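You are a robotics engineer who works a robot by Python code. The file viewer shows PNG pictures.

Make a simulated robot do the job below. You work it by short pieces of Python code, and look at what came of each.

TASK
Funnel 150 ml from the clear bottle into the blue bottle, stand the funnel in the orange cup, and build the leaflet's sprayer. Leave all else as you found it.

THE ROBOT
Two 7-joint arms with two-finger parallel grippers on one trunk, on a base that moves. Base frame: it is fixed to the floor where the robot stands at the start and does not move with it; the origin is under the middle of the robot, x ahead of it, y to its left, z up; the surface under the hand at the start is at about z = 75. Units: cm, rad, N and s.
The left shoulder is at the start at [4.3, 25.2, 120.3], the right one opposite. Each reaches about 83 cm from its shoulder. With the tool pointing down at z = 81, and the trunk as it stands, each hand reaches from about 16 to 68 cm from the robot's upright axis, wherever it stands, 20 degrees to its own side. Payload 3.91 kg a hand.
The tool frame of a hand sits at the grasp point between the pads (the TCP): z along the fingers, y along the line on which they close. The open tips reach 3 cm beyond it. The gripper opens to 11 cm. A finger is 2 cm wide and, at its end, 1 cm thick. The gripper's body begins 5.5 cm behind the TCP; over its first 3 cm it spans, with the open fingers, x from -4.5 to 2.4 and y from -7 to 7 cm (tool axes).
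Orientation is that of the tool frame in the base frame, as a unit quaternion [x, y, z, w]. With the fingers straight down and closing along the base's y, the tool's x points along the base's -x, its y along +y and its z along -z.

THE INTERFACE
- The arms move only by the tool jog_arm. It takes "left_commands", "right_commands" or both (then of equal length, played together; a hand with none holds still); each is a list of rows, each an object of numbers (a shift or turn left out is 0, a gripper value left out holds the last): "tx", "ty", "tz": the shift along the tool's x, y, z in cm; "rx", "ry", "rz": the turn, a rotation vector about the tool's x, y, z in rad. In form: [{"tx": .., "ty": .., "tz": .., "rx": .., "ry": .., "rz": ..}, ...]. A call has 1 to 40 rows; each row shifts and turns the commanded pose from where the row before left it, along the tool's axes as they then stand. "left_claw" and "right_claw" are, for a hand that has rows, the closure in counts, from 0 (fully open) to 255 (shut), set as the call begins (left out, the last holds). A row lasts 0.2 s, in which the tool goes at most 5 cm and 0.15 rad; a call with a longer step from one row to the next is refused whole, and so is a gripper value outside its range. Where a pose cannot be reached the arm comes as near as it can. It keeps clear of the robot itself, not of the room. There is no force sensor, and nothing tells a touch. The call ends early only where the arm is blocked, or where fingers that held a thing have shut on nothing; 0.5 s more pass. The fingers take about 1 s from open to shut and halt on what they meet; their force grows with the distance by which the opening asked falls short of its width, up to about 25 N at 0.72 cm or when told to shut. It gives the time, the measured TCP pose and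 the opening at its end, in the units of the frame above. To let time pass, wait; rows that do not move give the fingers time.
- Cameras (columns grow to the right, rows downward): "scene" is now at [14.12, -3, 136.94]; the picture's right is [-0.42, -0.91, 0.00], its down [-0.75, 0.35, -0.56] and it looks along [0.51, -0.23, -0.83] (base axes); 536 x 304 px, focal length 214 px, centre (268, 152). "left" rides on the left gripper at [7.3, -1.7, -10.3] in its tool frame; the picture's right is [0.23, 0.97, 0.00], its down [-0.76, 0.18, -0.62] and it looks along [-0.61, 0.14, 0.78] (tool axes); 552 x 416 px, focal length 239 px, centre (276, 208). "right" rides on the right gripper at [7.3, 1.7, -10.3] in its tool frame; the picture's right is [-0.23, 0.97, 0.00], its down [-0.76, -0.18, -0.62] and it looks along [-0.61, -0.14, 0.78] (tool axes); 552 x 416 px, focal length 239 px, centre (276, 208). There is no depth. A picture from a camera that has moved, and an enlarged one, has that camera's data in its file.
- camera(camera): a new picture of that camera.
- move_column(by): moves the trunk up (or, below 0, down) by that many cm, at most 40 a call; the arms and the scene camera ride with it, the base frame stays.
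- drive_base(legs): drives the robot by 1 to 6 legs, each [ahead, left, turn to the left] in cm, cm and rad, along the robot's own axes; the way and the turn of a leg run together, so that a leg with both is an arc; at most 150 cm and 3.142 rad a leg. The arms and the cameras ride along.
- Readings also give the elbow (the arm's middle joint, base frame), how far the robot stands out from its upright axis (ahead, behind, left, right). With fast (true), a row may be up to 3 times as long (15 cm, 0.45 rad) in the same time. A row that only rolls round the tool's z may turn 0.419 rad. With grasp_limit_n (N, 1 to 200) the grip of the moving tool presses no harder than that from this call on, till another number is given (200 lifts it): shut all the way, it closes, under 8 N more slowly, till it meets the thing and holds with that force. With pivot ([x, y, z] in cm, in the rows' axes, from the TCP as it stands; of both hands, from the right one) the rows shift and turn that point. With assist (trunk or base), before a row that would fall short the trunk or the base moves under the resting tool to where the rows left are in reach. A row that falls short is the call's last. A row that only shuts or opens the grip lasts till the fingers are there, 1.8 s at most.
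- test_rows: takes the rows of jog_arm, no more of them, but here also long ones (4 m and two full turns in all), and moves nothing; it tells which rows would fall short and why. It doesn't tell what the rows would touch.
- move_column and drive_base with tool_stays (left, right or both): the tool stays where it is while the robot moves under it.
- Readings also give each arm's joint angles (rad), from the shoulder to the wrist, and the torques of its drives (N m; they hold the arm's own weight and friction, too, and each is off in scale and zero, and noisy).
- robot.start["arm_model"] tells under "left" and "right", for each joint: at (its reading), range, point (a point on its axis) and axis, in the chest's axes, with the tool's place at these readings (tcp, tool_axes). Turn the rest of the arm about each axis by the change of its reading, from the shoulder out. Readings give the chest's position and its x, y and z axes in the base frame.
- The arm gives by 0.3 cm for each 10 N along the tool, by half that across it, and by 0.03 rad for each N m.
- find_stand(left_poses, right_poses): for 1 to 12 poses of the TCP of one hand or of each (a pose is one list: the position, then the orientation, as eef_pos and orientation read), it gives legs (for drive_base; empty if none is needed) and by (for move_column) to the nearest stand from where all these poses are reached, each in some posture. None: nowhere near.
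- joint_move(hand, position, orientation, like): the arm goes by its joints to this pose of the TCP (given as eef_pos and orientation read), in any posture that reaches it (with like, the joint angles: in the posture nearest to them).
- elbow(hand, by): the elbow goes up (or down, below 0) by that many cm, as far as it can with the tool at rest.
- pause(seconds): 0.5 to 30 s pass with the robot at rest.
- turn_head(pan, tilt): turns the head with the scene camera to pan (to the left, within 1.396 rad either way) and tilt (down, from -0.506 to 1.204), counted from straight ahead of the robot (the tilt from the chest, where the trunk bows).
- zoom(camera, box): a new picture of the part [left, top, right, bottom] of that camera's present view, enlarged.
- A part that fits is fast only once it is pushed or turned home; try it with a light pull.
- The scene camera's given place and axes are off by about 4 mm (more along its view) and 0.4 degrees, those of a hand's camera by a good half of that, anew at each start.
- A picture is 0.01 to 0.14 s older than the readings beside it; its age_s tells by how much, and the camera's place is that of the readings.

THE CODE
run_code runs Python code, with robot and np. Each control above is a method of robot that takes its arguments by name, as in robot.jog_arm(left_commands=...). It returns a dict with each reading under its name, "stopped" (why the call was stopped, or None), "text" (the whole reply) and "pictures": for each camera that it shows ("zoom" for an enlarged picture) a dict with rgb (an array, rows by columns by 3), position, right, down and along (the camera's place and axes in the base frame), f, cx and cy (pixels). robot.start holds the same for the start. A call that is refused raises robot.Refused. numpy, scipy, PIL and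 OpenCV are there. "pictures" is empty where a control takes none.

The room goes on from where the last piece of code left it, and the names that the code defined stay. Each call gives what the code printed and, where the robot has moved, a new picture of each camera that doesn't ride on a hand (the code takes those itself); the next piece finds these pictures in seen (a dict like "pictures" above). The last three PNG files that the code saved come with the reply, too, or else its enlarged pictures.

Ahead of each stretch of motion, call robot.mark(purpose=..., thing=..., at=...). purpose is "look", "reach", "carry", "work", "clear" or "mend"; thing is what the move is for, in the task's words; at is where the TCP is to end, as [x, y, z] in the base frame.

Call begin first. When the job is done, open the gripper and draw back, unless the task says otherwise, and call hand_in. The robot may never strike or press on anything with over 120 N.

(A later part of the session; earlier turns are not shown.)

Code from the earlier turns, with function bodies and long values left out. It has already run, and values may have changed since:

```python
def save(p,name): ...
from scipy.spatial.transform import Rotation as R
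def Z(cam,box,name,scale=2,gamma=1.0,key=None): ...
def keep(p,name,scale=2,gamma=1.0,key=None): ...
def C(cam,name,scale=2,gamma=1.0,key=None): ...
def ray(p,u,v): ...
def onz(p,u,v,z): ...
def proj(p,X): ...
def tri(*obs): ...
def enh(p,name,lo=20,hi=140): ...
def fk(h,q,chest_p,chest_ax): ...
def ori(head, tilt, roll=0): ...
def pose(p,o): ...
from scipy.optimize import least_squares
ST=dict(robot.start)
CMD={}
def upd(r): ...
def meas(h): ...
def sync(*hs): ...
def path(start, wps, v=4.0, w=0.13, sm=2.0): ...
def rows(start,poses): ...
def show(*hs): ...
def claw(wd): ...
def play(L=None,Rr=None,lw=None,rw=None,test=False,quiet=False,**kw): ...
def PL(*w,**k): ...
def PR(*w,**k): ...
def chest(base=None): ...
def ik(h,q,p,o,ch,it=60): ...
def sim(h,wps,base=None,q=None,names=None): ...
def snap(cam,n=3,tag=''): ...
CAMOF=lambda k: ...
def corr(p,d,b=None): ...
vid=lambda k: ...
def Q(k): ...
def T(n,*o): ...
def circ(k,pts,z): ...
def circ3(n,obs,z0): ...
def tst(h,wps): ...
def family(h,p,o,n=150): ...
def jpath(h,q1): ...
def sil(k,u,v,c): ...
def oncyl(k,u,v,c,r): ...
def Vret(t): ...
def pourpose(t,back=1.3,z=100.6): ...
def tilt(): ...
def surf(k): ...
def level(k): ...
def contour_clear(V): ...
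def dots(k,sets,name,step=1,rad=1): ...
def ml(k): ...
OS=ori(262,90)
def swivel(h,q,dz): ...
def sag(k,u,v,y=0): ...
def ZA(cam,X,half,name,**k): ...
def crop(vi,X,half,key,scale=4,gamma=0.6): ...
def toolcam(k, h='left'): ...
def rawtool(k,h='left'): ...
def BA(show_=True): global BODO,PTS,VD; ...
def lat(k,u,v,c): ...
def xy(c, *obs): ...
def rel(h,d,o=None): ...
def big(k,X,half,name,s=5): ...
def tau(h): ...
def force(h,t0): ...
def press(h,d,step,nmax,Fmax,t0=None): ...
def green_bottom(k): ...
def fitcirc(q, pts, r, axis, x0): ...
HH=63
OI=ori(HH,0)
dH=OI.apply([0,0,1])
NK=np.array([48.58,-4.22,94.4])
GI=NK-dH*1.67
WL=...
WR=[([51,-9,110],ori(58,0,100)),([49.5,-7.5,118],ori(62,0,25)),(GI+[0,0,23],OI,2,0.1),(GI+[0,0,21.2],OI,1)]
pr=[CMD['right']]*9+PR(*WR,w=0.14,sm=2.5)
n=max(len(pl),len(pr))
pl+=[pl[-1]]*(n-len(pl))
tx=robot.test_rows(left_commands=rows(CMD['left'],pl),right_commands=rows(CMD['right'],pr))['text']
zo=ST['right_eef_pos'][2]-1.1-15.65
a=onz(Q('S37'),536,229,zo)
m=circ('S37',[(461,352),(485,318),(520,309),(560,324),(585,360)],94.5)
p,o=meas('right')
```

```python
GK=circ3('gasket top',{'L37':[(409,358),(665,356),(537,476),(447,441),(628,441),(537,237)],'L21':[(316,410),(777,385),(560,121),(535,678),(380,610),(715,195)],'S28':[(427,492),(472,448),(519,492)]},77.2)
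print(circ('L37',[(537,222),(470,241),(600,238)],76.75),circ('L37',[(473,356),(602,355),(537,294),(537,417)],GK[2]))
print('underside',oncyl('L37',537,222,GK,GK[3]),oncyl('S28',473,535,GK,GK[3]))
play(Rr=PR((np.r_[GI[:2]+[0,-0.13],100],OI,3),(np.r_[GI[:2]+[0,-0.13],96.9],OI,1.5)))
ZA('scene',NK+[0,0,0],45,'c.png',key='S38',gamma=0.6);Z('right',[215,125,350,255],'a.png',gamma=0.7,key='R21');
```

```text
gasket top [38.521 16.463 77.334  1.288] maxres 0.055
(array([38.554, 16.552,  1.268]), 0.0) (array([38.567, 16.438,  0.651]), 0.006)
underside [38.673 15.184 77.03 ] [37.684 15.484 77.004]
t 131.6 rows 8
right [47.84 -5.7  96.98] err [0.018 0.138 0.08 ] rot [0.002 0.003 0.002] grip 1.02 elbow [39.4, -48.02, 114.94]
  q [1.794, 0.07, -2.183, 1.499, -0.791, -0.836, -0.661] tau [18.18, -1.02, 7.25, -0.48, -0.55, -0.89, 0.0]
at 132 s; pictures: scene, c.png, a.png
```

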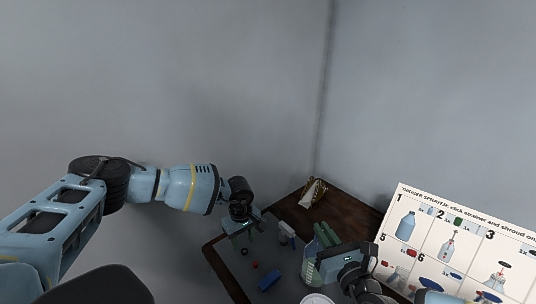

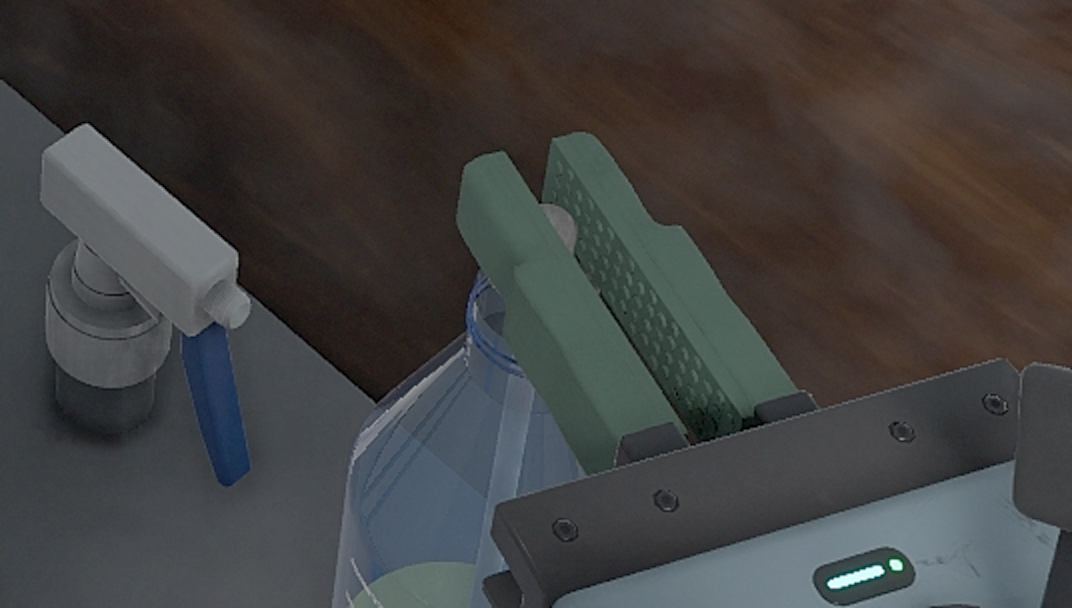

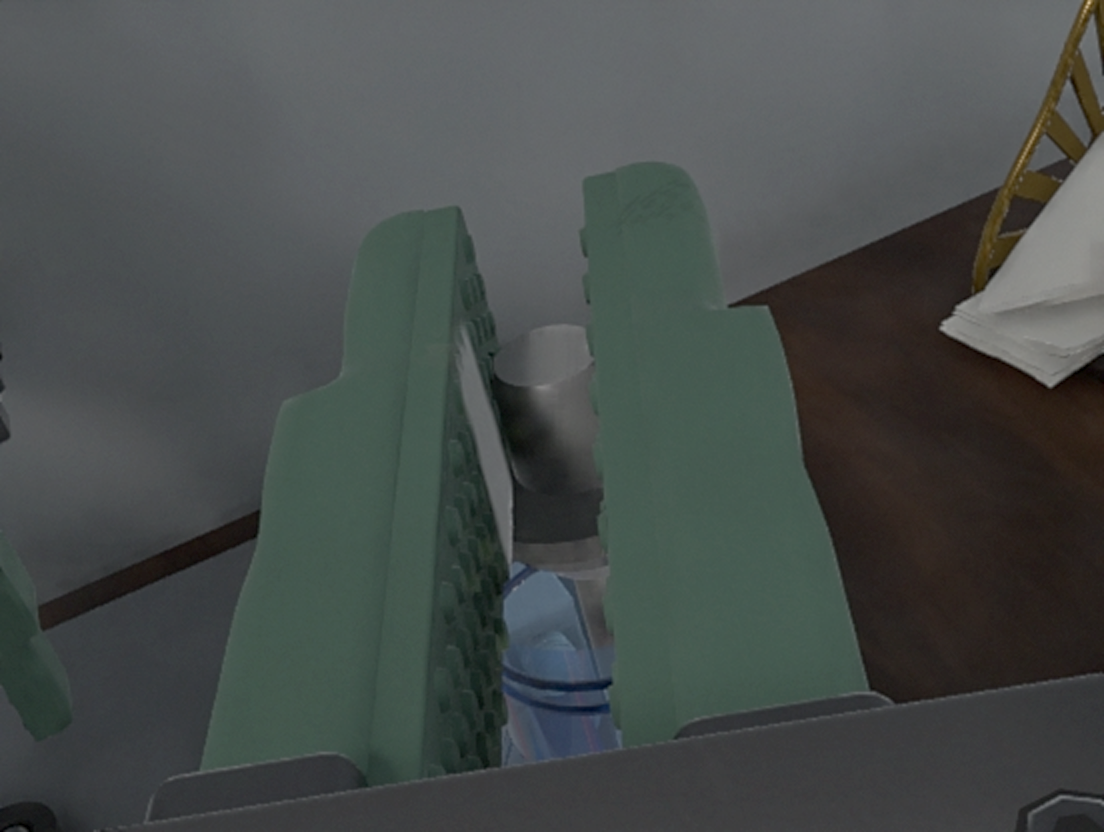

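```python
TR=tau('right')
play(Rr=PR(rel('right',[0,0,-1.0]),v=0.5,sm=1));print(force('right',TR))
press('right',[0,0,-1],0.15,3,1.5,TR)
Z('right',[215,125,350,255],'a.png',gamma=0.7,key='R21');
```

```text
t 132.4 rows 3
right [47.96 -5.73 96.03] err [0.138 0.108 0.13 ] rot [0.004 0.001 0.001] grip 1.02 elbow [39.3, -47.66, 114.27]
  q [1.77, 0.063, -2.185, 1.475, -0.813, -0.84, -0.651] tau [17.05, -1.42, 6.61, 0.12, -0.25, -0.39, 0.02]
[ 0.452 -1.045  2.476]
[47.97 -5.72 96.03] give 0.15 F [-0.  -1.2  4.9] 1.02
at 133 s; pictures: scene, a.png
```

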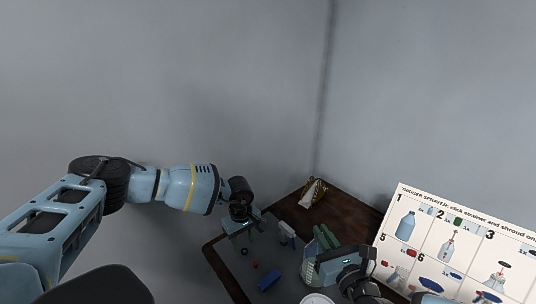

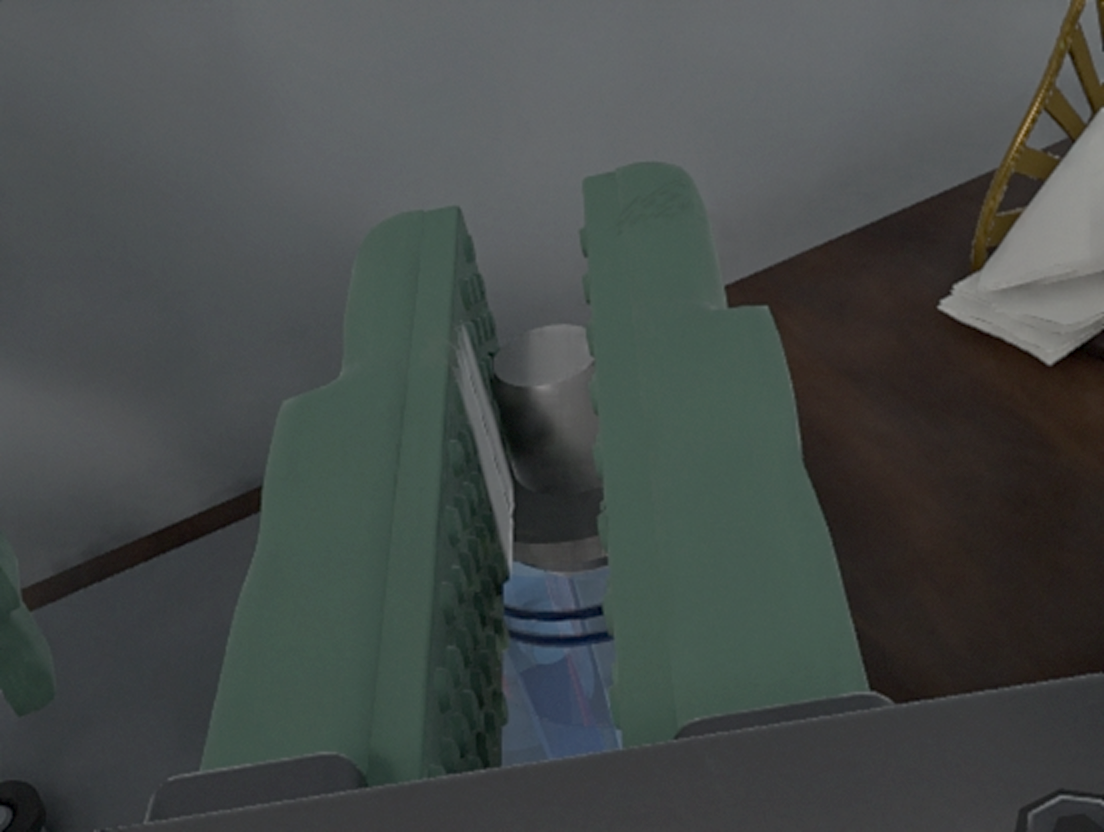

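```python
robot.mark(purpose='clear',thing='dip tube',at=(GI-dH*9).tolist())
play(Rr=[rel('right',[0,0,0.3])]*2,rw=6,quiet=True);assert ST['right_grip_width']>5
tc=toolcam('L37');p,o=meas('left');d=onz(tc,537,357,p[2]-77.3);print(d,fitcirc(tc,[(409,358),(665,356),(537,476),(447,441),(628,441),(537,237)],1.28,2,[0,0,6]))
g=np.r_[(p+o.apply(d))[:2],79.72]-[0.12,-0.1,0.08]
robot.mark(purpose='reach',thing='gasket',at=g.tolist())
play(L=PL((g+[0,0,2],OS,1.5),(g,OS,1),sm=1.5),Rr=PR((CMD['right'][0]-dH*5,OI,2.5),(np.r_[GI[:2],94.5]-dH*9,OI,2.5)),lw=3.8)
Z('left',[205,135,345,240],'b.png',key='L38',gamma=0.5);ZA('scene',[38.5,16.5,78],45,None,key='S39',gamma=0.5);big('S39',[38.5,16.5,77.5],130,'c.png',3);ZA('right',NK,55,'a.png',gamma=0.7,key='R22');
```

```text
[-0.118 -0.321  6.3  ] [-0.146 -0.314  6.248]
t 135.4 rows 6
left [38.7  16.51 79.68] err [ 0.249 -0.044  0.04 ] rot [-0.006 -0.002  0.002] grip 3.82 elbow [12.4, 23.62, 113.43]
  q [1.628, 0.925, -1.834, 1.445, -1.688, 1.072, -1.347] tau [17.48, 5.25, 5.54, 0.84, 0.0, -0.05, -0.19]
right [ 43.67 -13.71  94.52] err [-0.066  0.017  0.02 ] rot [ 0.003  0.    -0.001] grip 6.04 elbow [39.58, -55.75, 112.01]
  q [1.689, 0.309, -2.157, 1.784, -0.911, -0.916, -0.819] tau [17.06, -0.46, 7.59, 1.94, -0.62, -0.64, 0.04]
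at 135 s; pictures: scene, b.png, c.png, a.png
```

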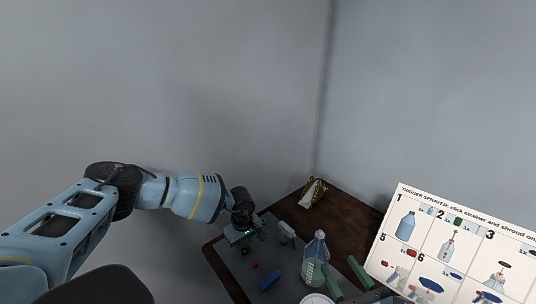

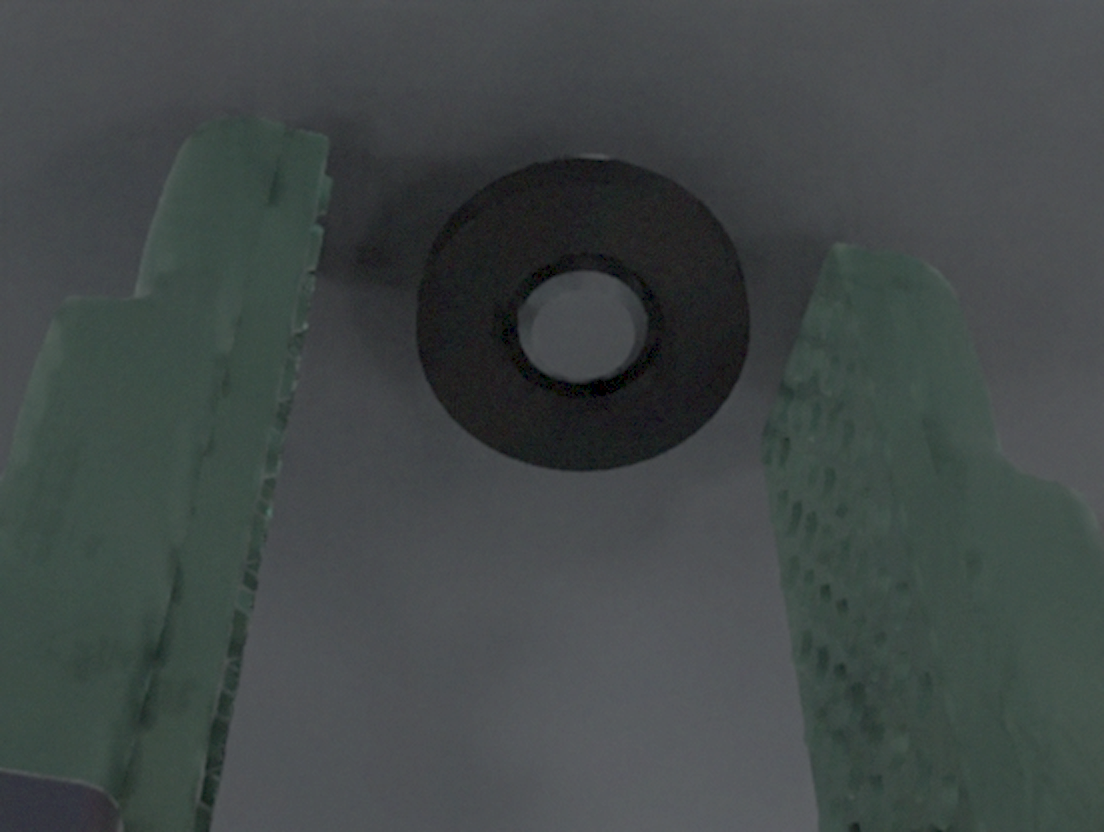

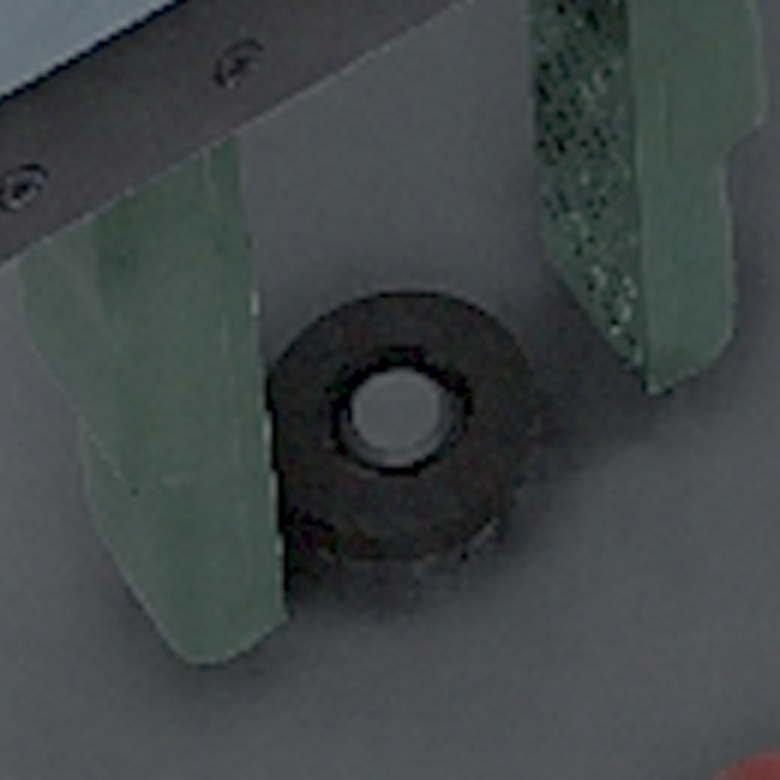

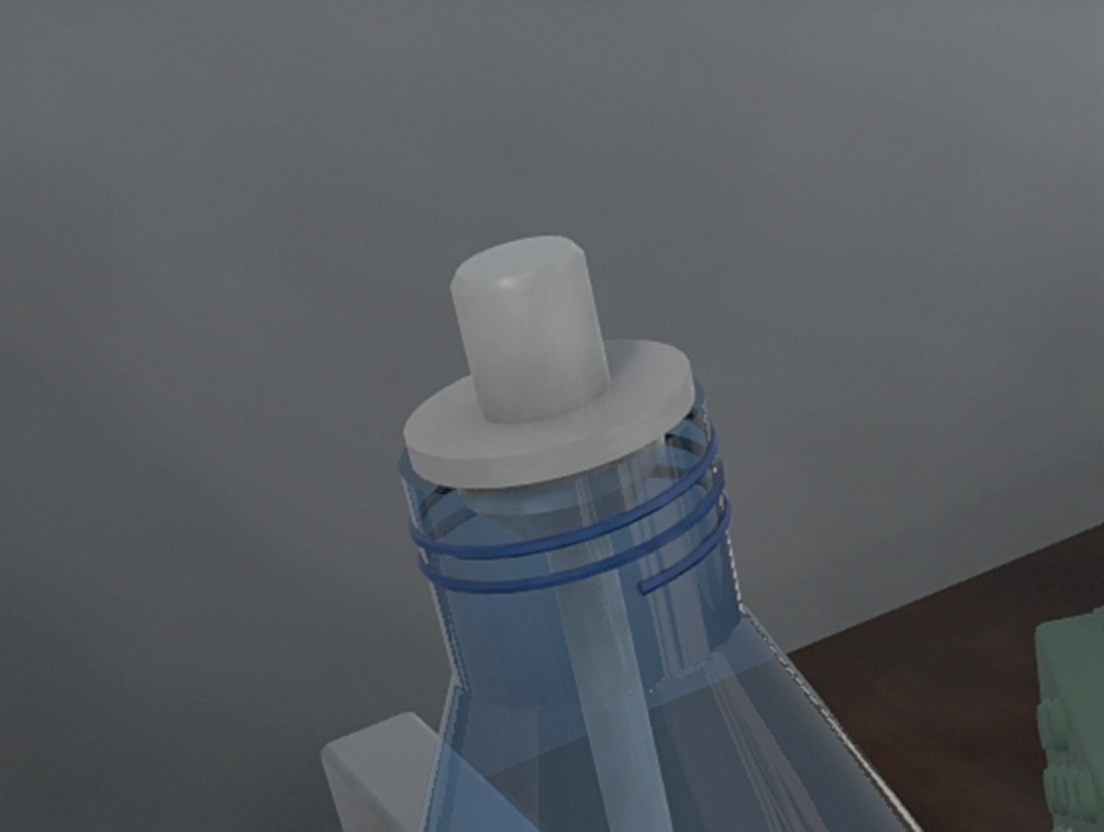

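```python
tc=toolcam('L38');d=fitcirc(tc,[(417,325),(750,322),(583,471),(462,430),(705,428),(583,180)],1.28,2,[0,0,2.4]);print(d)
play(L=[rel('left',OS.apply([0,d[1],0]))],lw=0,grasp_limit_n=12)
assert 2.2<ST['left_grip_width']<2.7
g=CMD['left'][0]
robot.mark(purpose='carry',thing='gasket onto the tube stem',at=[NK[0],NK[1],97.6])
t=np.r_[NK[:2],99.5]-[0.1,-0.1,0.15]
play(L=PL((g+[0,0,2],OS,1.2),([39.5,14.5,91],OS),([44,5,101],OS),(t+[0,0,2],OS,3),(t,OS,1.3)))
Z('left',[205,115,345,220],'b.png',key='L39',gamma=0.5);ZA('scene',NK,45,None,key='S40',gamma=0.6);big('S40',NK+[0,0,1.5],130,'c.png',3);ZA('right',NK+[0,0,1.5],55,'a.png',gamma=0.7,key='R23');
```

```text
[0.192 0.095 2.267]
t 136.5 rows 1
left [38.67 16.57 79.68] err [0.314 0.003 0.04 ] rot [-0.003 -0.003  0.002] grip 2.52 elbow [12.59, 23.1, 113.85]
  q [1.628, 0.929, -1.834, 1.45, -1.689, 1.072, -1.346] tau [17.1, 4.79, 5.41, 0.73, 0.11, -0.16, -0.21]
t 139.8 rows 15
left [48.62 -4.34 99.58] err [ 0.14 -0.22  0.23] rot [-0.003 -0.003  0.002] grip 2.52 elbow [23.99, 13.97, 121.35]
  q [1.936, 0.504, -1.684, 1.456, -1.529, 1.475, -0.972] tau [20.35, 2.62, 6.11, 0.4, -0.05, -0.2, -0.15]
at 140 s; pictures: scene, b.png, c.png, a.png
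```

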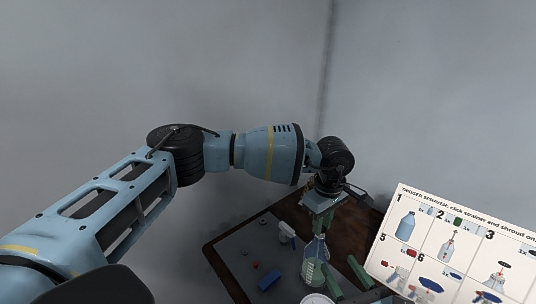

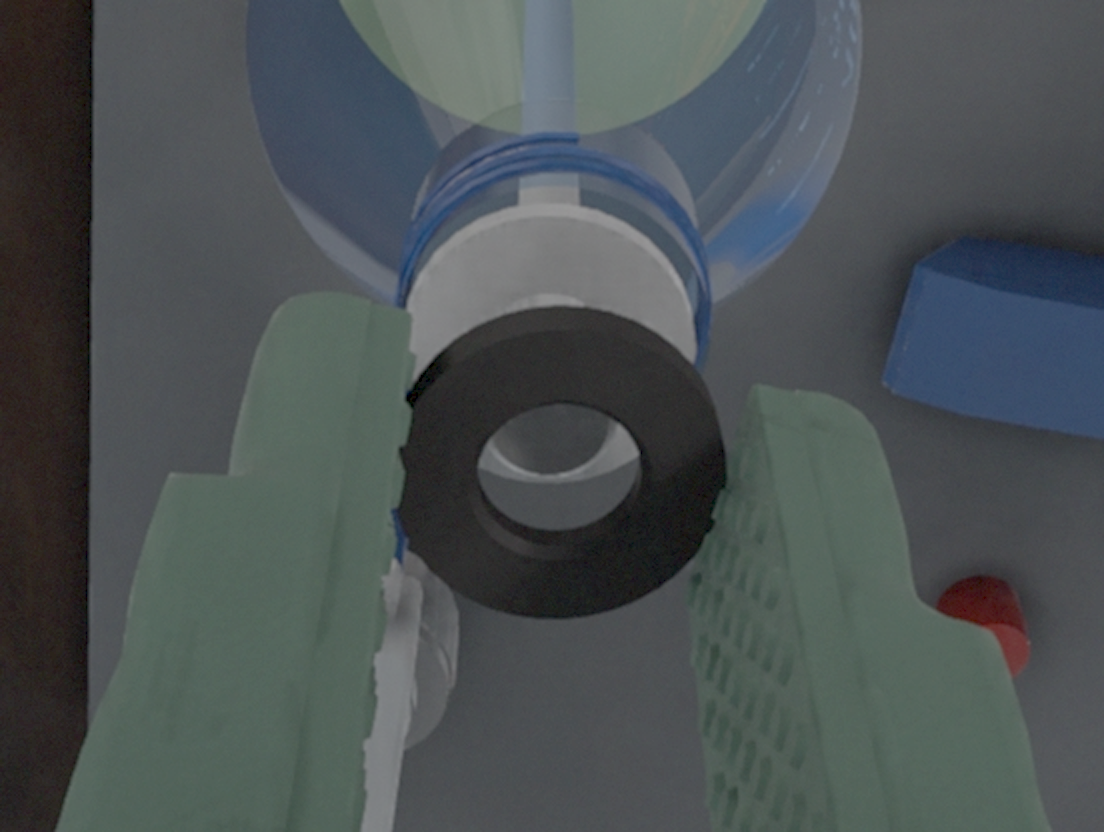

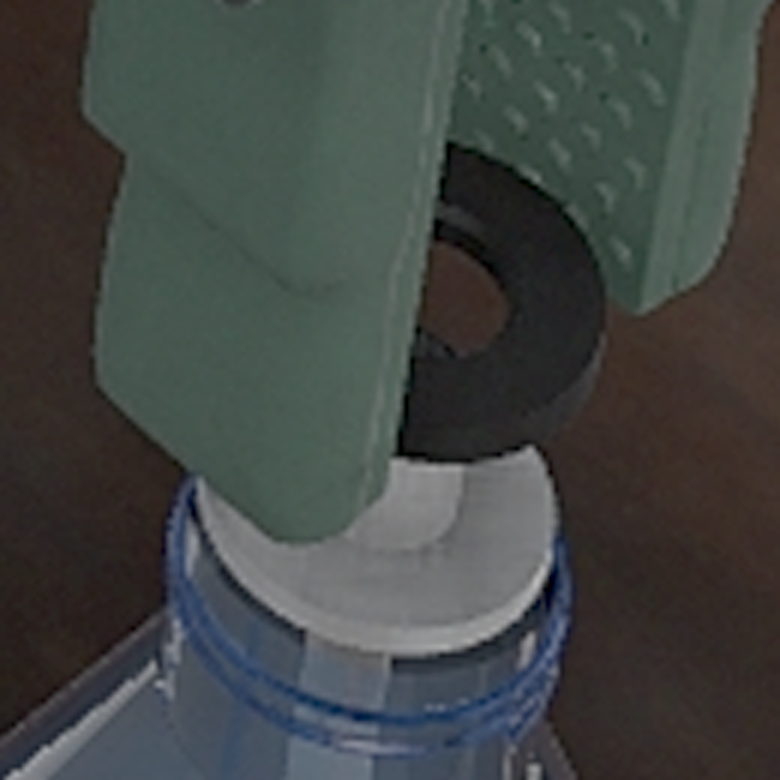

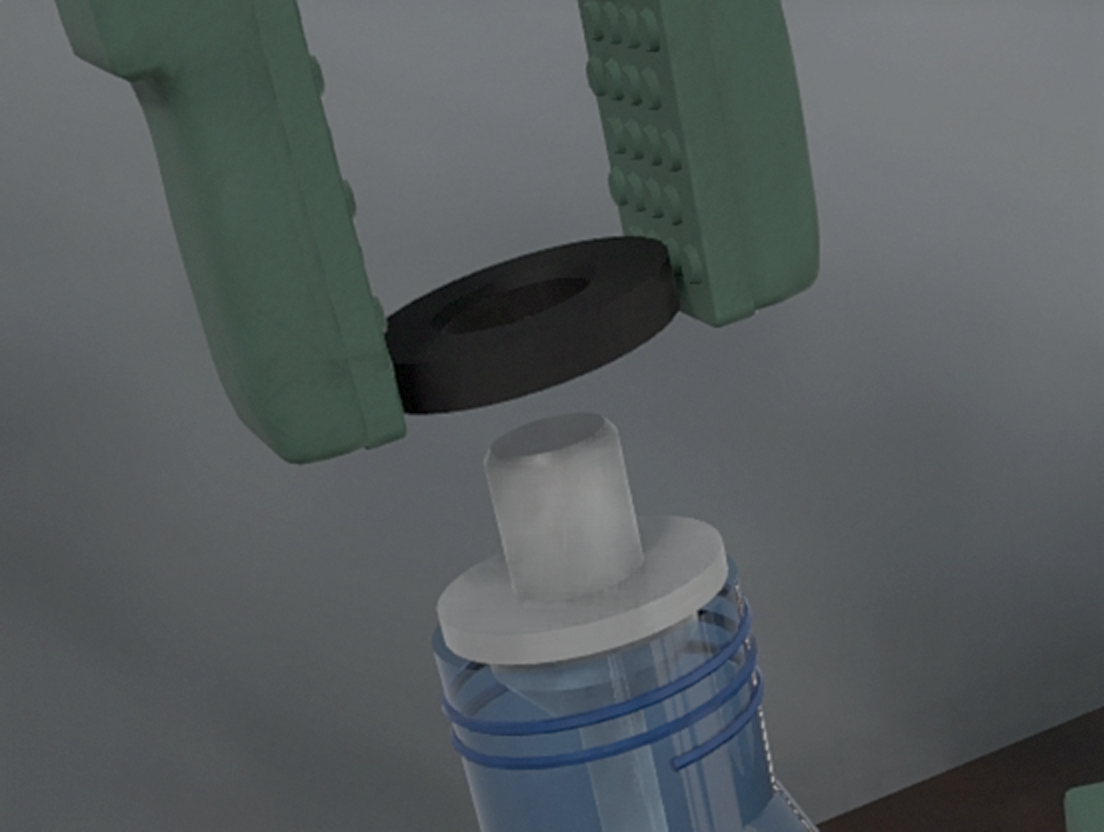

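```python
gk=circ3('gasket',{'L39':[(399,470),(726,470),(560,618),(440,575),(680,578),(562,331)],'R23':[(387,330),(670,255),(520,256),(620,236),(430,292)],'S40x':[(606,315),(560,197),(470,147)]},97.3)
fg=circ3('flange',{'L39':[(550,215),(430,285),(670,280),(697,350),(555,483)],'R23':[(437,610),(725,545),(680,516),(480,563),(585,620)],'S40x':[(558,515),(197,490),(390,630)]},94.8)
print(fg-gk, xy(NK,('R23',553,435,0),('S40x',378,505,0))-xy(NK,('R23',526,298,0),('S40x',606,315,1.28)))
```

```text
gasket [48.501 -4.486 97.3    1.273] maxres 0.829
flange [48.611 -4.149 94.558  1.261] maxres 0.189
[ 0.11   0.336 -2.742 -0.012] [-0.011  0.038]
at 140 s; pictures: none, as the robot has not moved
```

```python
TH=np.linspace(0,2*np.pi,721)
def ring(c,r,n=(0,0,1)):
    n=np.array(n,float);n/=np.linalg.norm(n);a=np.cross(n,[0.1,0.9,0.2] if abs(n[2])>.7 else [0,0,1]);a/=np.linalg.norm(a);b=np.cross(n,a)
    return np.array(c[:3])+r*(np.outer(np.cos(TH),a)+np.outer(np.sin(TH),b))
def cfit(name,obs,x0,r=None,n=(0,0,1)):
    Qs={k:Q(k) for k in obs}
    def f(x):
        out=[]
        for k in obs:
            c=proj(Qs[k],ring(x,x[3] if r is None else r,n))
            for u,v in obs[k]:
                pt=np.array([u+.5,v+.5]);i=min(np.argmin(((c-pt)**2).sum(1)),719);t=c[i+1]-c[i];t/=np.linalg.norm(t);e=pt-c[i];out.append((t[0]*e[1]-t[1]*e[0])/(3 if k.endswith('x') else 1))
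        return out
    s=least_squares(f,list(x0[:3])+([x0[3]] if r is None else []),diff_step=1e-5);print(name,s.x,'px',np.abs(s.fun).max().round(1));return s.x
gk=cfit('gasket',{'L39':[(399,470),(726,470),(560,618),(440,575),(680,578),(562,331)],'R23':[(387,330),(670,255),(520,256),(620,236),(430,292)],'S40x':[(606,315),(560,197),(470,147)]},gk)
fg=cfit('flange',{'L39':[(550,215),(430,285),(670,280),(697,350),(555,483)],'R23':[(437,610),(725,545),(680,516),(480,563),(585,620)],'S40x':[(558,515),(197,490),(390,630)]},fg)
print(fg-gk)
for k,n in(('L39','a.png'),('R23','b.png'),('S40x','c.png')): dots(k,[ring(gk,gk[3]),ring(fg,fg[3])],n,10)
```

```text
gasket [48.517 -4.464 97.26   1.261] px 28.7
flange [48.577 -4.138 94.548  1.273] px 8.5
[ 0.06   0.326 -2.712  0.012]
at 140 s; pictures: a.png, b.png, c.png
```

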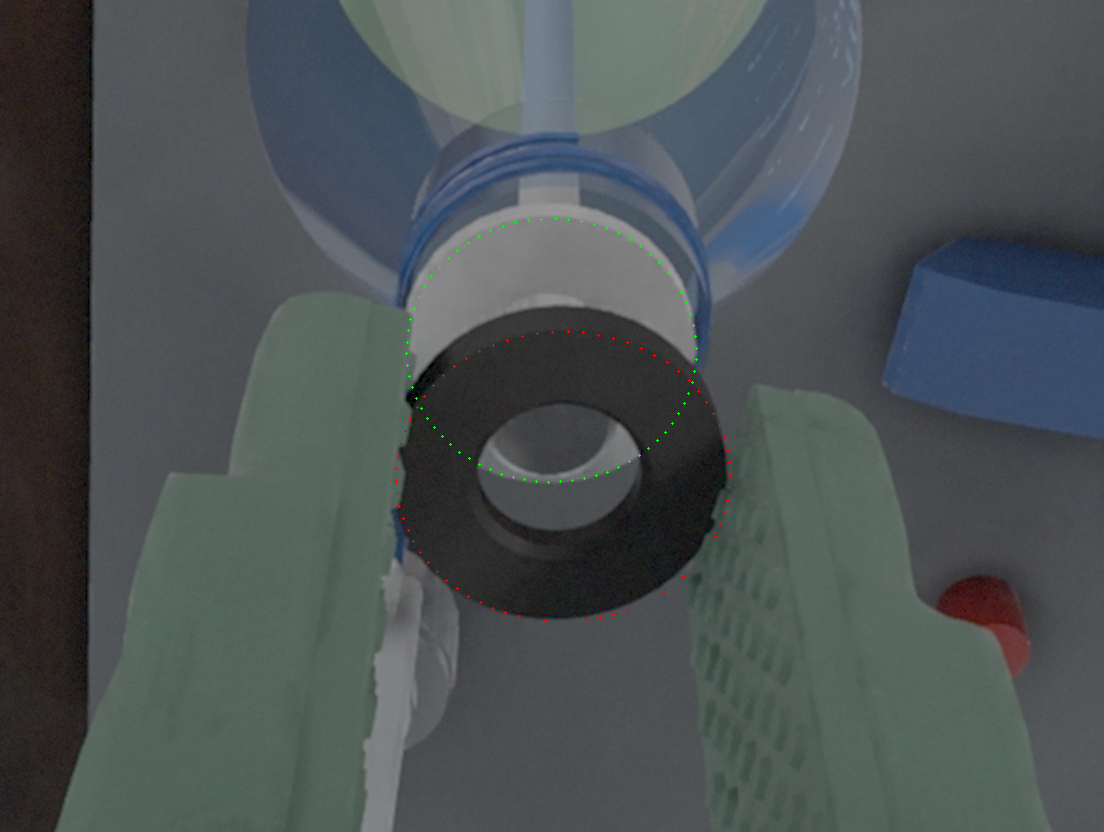

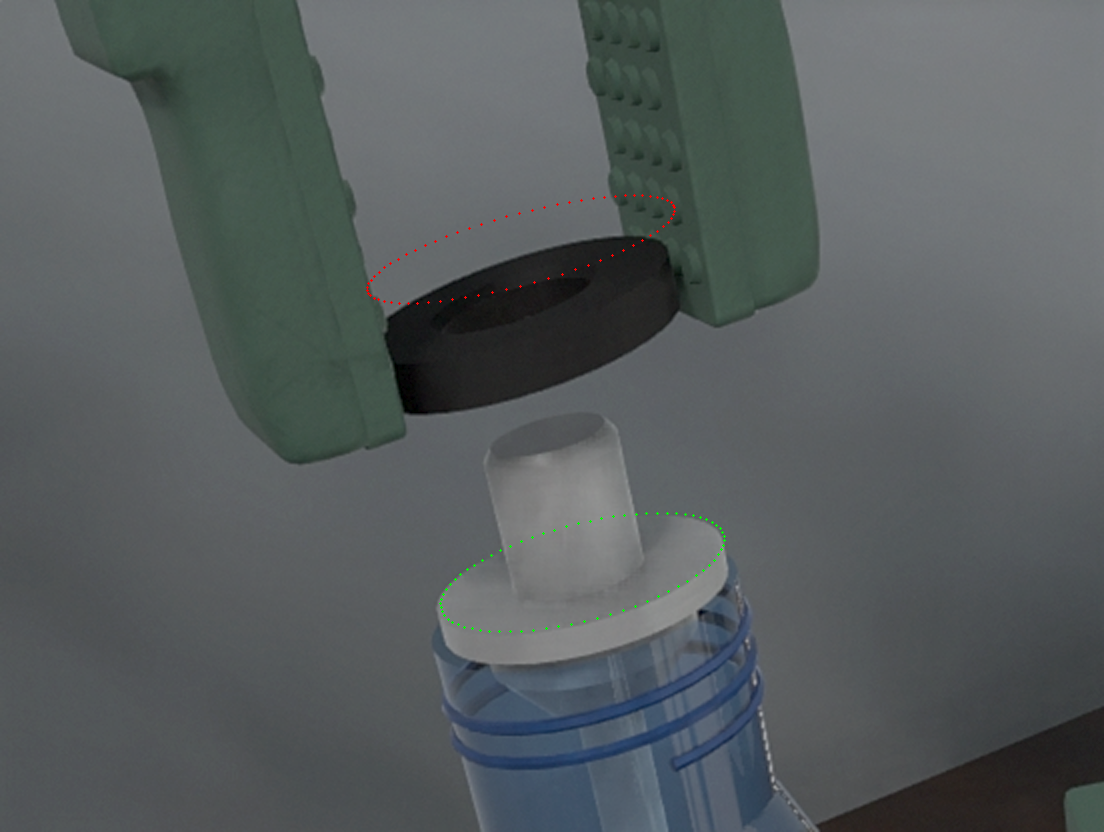

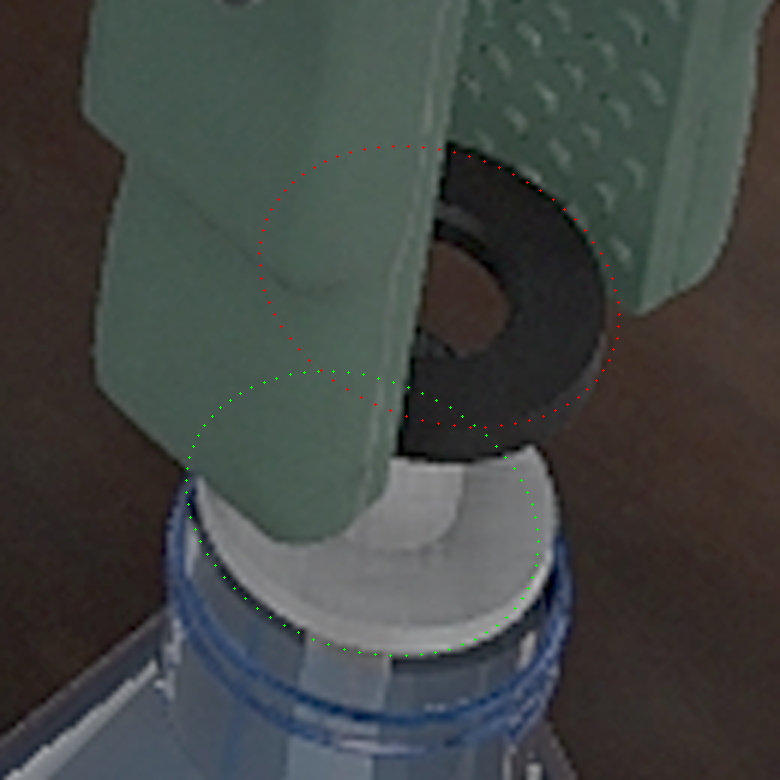

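```python
gk=cfit('gasket',{'L39':[(399,470),(726,470),(560,618),(440,575),(680,578),(562,331)],'R23':[(670,255),(520,256),(620,236),(430,292)],'S40x':[(606,315),(560,197),(470,147)]},[48.56,-4.3,96.85,1.27])
print(fg-gk)
dots('S40x',[ring(gk,gk[3]),ring(fg,fg[3])],'c.png',10)
```

```text
gasket [48.515 -4.267 96.911  1.288] px 12.2
[ 0.062  0.129 -2.363 -0.015]
at 140 s; pictures: c.png
```

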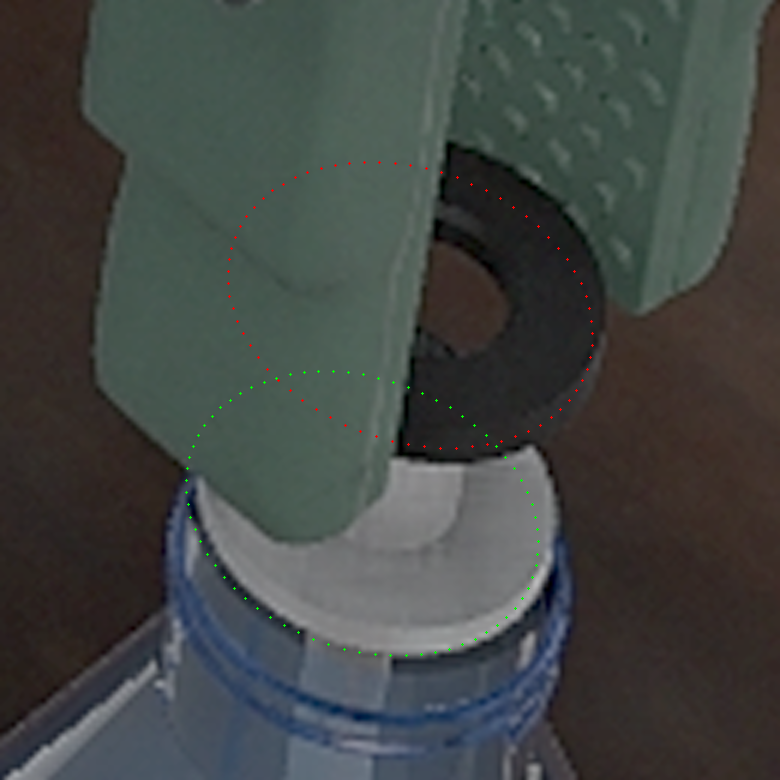

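```python
TL=tau('left')
play(L=PL(rel('left',[0.05,0.1,-0.4]),rel('left',[0.05,0.1,-1.85]),v=0.4,sm=1));print(force('left',TL))
Z('left',[205,115,345,220],'b.png',key='L40',gamma=0.5);ZA('right',NK+[0,0,1.5],55,'a.png',gamma=0.7,key='R24');
```

```text
t 141.2 rows 6
left [48.65 -4.13 97.76] err [ 0.12 -0.11  0.26] rot [-0.003 -0.003  0.002] grip 2.52 elbow [24.01, 14.06, 120.25]
  q [1.906, 0.503, -1.695, 1.447, -1.55, 1.449, -0.977] tau [19.84, 2.61, 5.82, 0.31, -0.04, -0.22, -0.17]
[-0.146  0.003  0.995]
at 141 s; pictures: scene, b.png, a.png
```

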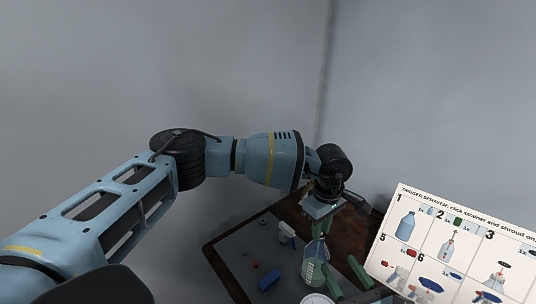

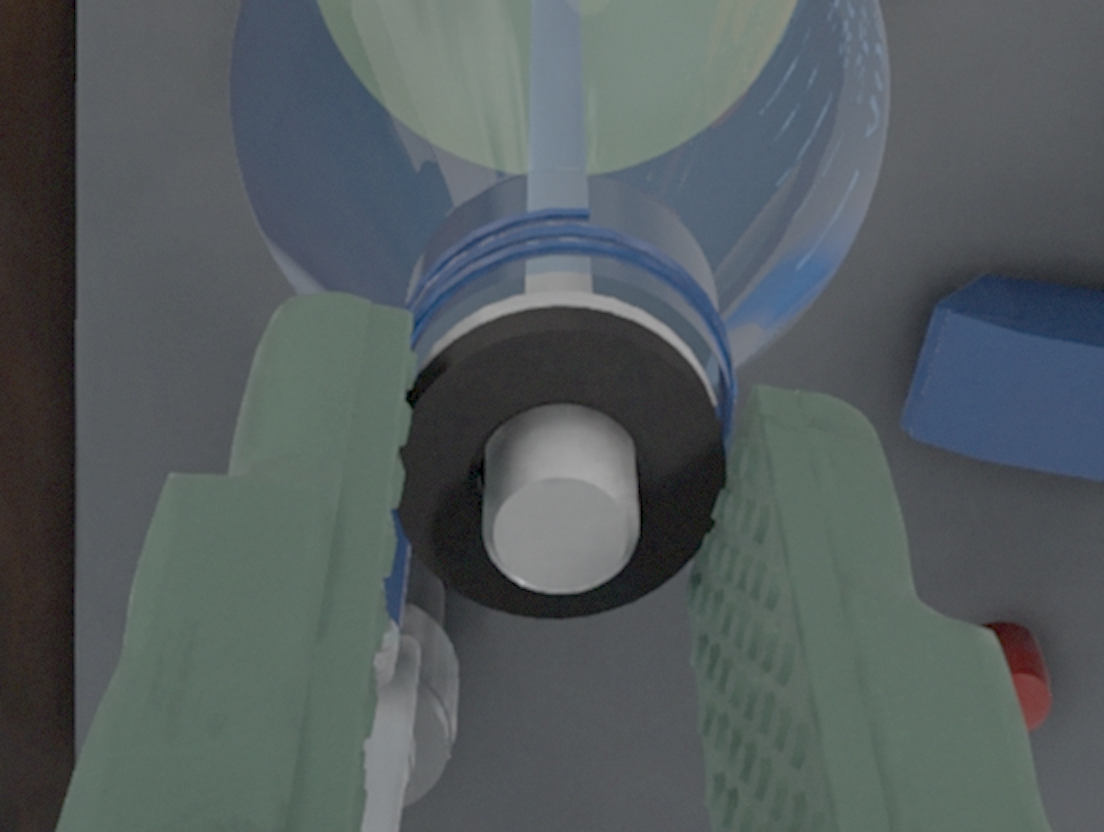

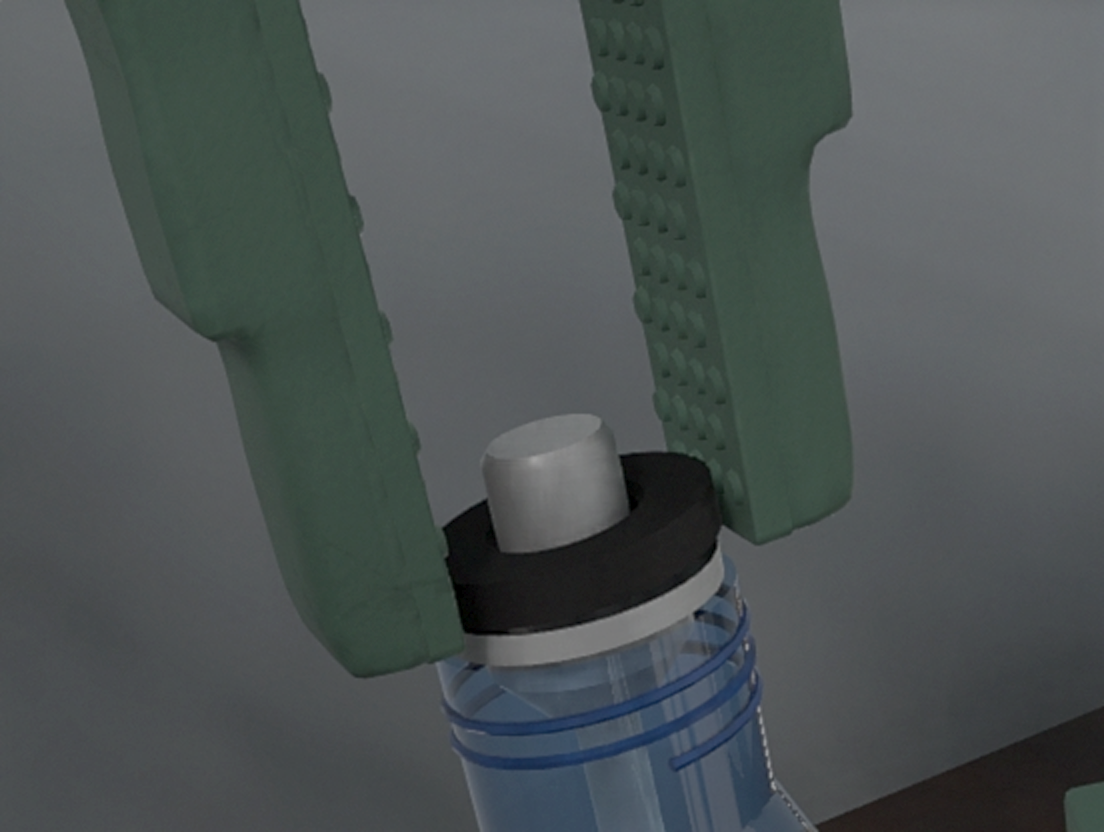

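```python
robot.mark(purpose='clear',thing='gasket',at=[48.6,-4.2,101])
play(L=[CMD['left']]*2,lw=4.4,grasp_limit_n=25,quiet=True);assert ST['left_grip_width']>4
CMD['left']=(CMD['left'][0]+[0.15,-0.12,0.2],R.from_rotvec([-0.003,-0.003,0.002])*CMD['left'][1])
AX=CMD['left'][0][:2]+OS.apply([0.19,0,0])[:2];print('axis',AX)
HD=circ3('collar',{'L1':[(245,235),(318,302),(270,280),(330,112),(380,150),(275,128)],'S28':[(882,283),(905,322),(945,333),(985,322)],'S1':[(680,268),(700,296),(740,305),(780,280)]},81.2)
OD=ori(86,90)
WL=[([48.65,-4.1,101],ori(285,90),2,0.145),([50,6,101],ori(355,90)),([HD[0],HD[1],94],ori(65,90)),([HD[0],HD[1],90.5],OD,2)]
sim('left',WL);tst('left',WL)
robot.mark(purpose='reach',thing='pump head',at=[HD[0],HD[1],86])
play(L=PL(*WL,w=0.148))
Z('left',[185,85,365,225],'b.png',key='L41',gamma=0.6);ZA('right',NK+[0,0,-1],80,'a.png',gamma=0.7,key='R25');ZA('scene',[51,9,83],45,'c.png',key='S41',gamma=0.6);
```

```text
axis [48.654 -4.328]
collar [50.969 10.024 80.888  1.815] maxres 0.136
[ 48.65  -4.1  101.  ] q [ 1.96  0.5  -1.68  1.44 -1.51  1.5  -0.58] err 0.000 elbow [ 24.  14. 122.] maxy 14
[ 50   6 101] q [ 1.97  0.62 -1.7   1.3  -1.49  1.5   0.38] err 0.000 elbow [ 21.  17. 122.] maxy 17
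[50.969 10.024 94.   ] q [ 1.86  0.61 -1.75  1.15 -1.52  1.37  1.46] err 0.000 elbow [ 21.  17. 119.] maxy 17
[50.969 10.024 90.5  ] q [ 1.81  0.59 -1.77  1.11 -1.53  1.32  1.82] err 0.000 elbow [ 22.  16. 117.] maxy 17
left every row is in reach
t 147.3 rows 24
left [50.93  9.97 90.45] err [-0.039 -0.054 -0.05 ] rot [ 0.004  0.001 -0.001] grip 4.42 elbow [21.85, 16.54, 117.11]
  q [1.808, 0.593, -1.765, 1.122, -1.538, 1.319, 1.826] tau [21.31, 3.34, 5.31, 0.05, -0.07, -0.18, -0.19]
at 147 s; pictures: scene, b.png, a.png, c.png
```

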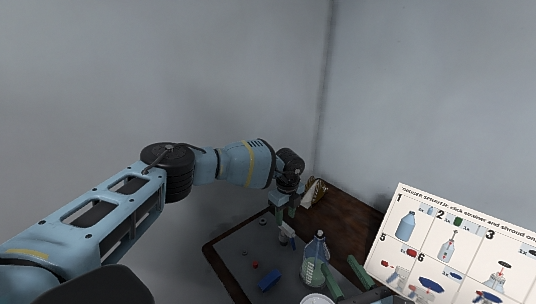

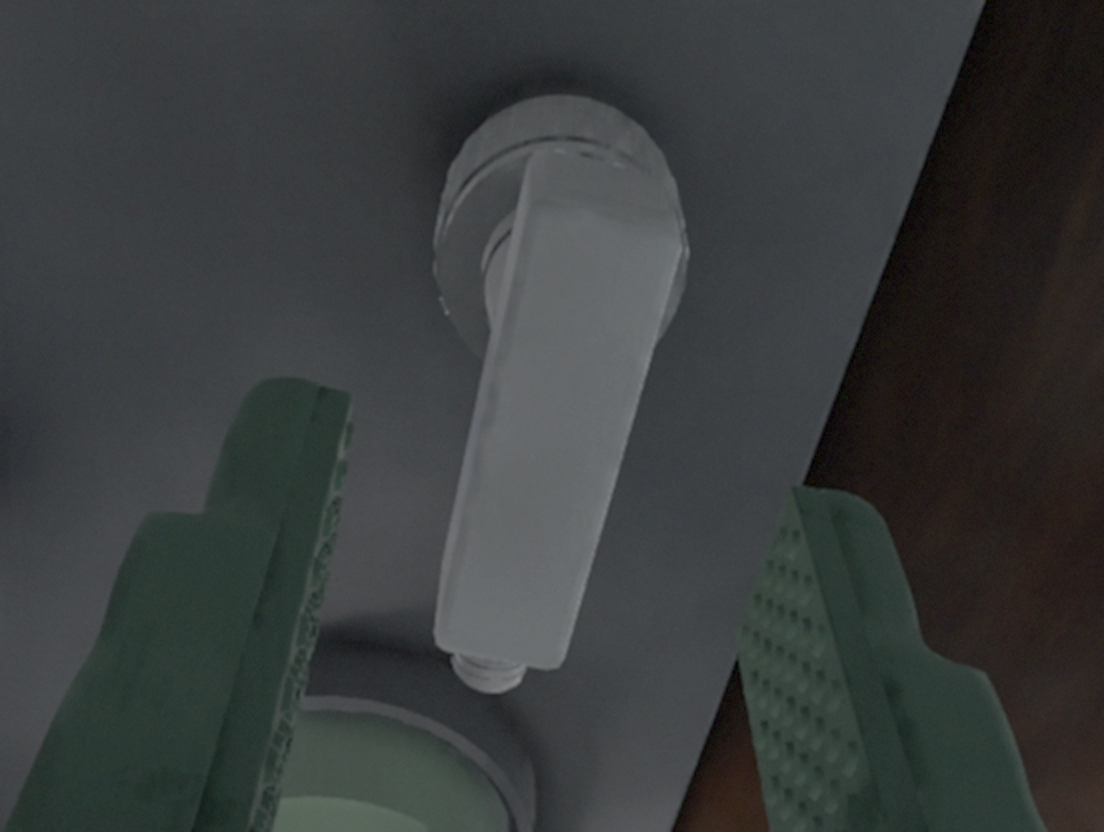

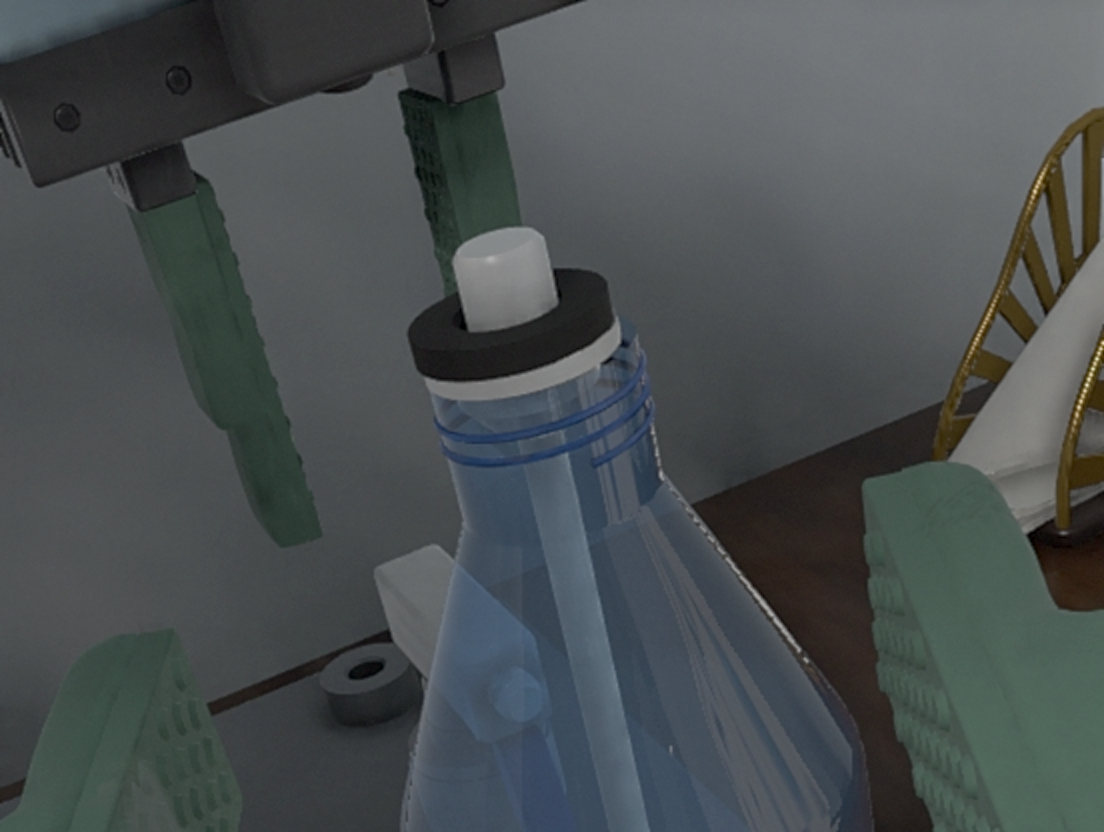

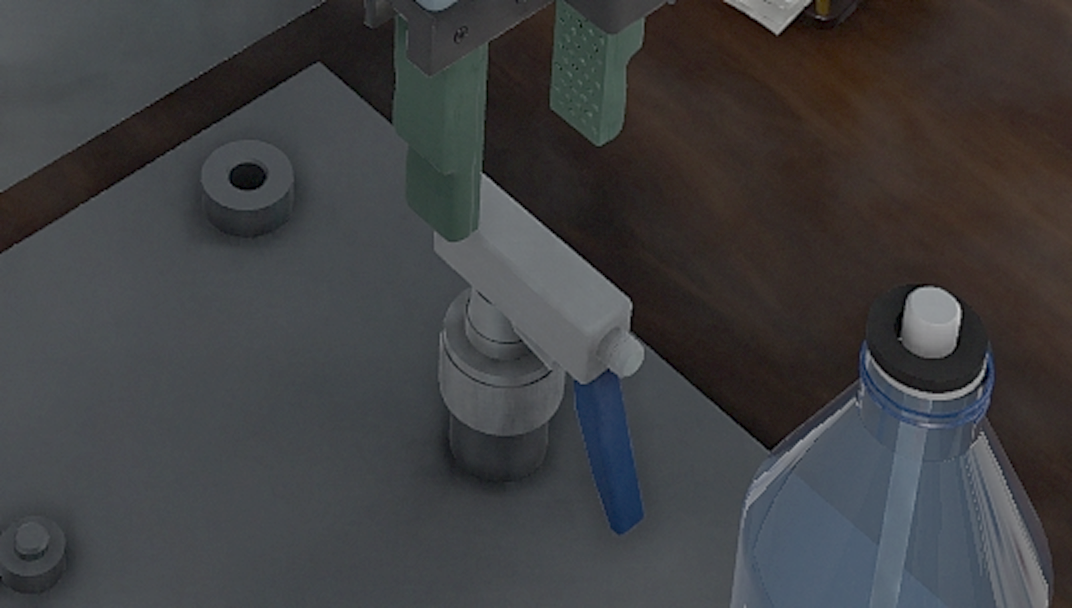

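```python
cp=[(433,255),(446,210),(490,158),(560,138),(625,158),(670,205),(689,255)]
HD=cfit('collar',{'L41':cp,'S41':[(447,362),(470,380),(500,386),(540,378)],'L34':[(238,700),(255,668),(372,720)],'S7':[(808,394),(845,404),(890,388),(917,352)]},[51,10,80.7,1.8])
tc=toolcam('L41');p,o=meas('left');print('tool',fitcirc(tc,cp,HD[3],2,[0,0,9.7]),o.inv().apply(HD[:3]-p))
for a,b in [((678,255),(563,660)),((529,205),(447,640))]:
    A_,B_=onz(Q('L41'),*a,84.8),onz(Q('L41'),*b,84.8);print(A_,B_,np.degrees(np.arctan2(*(A_-B_)[1::-1])))
print('collar bottom',oncyl('S41',500,436,HD,HD[3]),'peg foot',oncyl('S41',498,482,HD,1.5),sil('S41',450,440,HD[:2]),'neck',sil('S41',466,322,HD[:2]),sil('S41',471,298,HD[:2]))
T('trigger tip',('S41',621,535),('S1',915,259));T('body low corner',('S41',582,385),('S1',834,211));T('spigot',('S41',628,359),('R2',685,390),('S7',962,275))
print(xy(HD,('L41',561,255,0),('S41',501,385,0),('L34',303,730,0),('S1',747,280,0)))
```

```text
collar [50.947 10.004 80.73   1.917] px 17.7
tool [-0.273  0.038 10.892] [-0.005  0.03   9.72 ]
[51.885 12.067 84.8  ] [51.496  6.368 84.8  ] 86.08986964454061
[50.156 12.354 84.8  ] [49.897  6.453 84.8  ] 87.49106200829078
collar bottom [49.515  8.73  78.859] peg foot [49.842  8.99  76.322] (np.float64(76.09), 1.42) neck (np.float64(81.2), 1.09) (np.float64(82.21), 0.97)
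trigger tip [50.926  5.269 76.562] [0.02, 0.02]
body low corner [50.077  6.385 82.605] [0.01, 0.01]
spigot [51.183  5.769 83.295] [0.04, 0.02, 0.05]
[50.986 10.179]
at 147 s; pictures: none, as the robot has not moved
```

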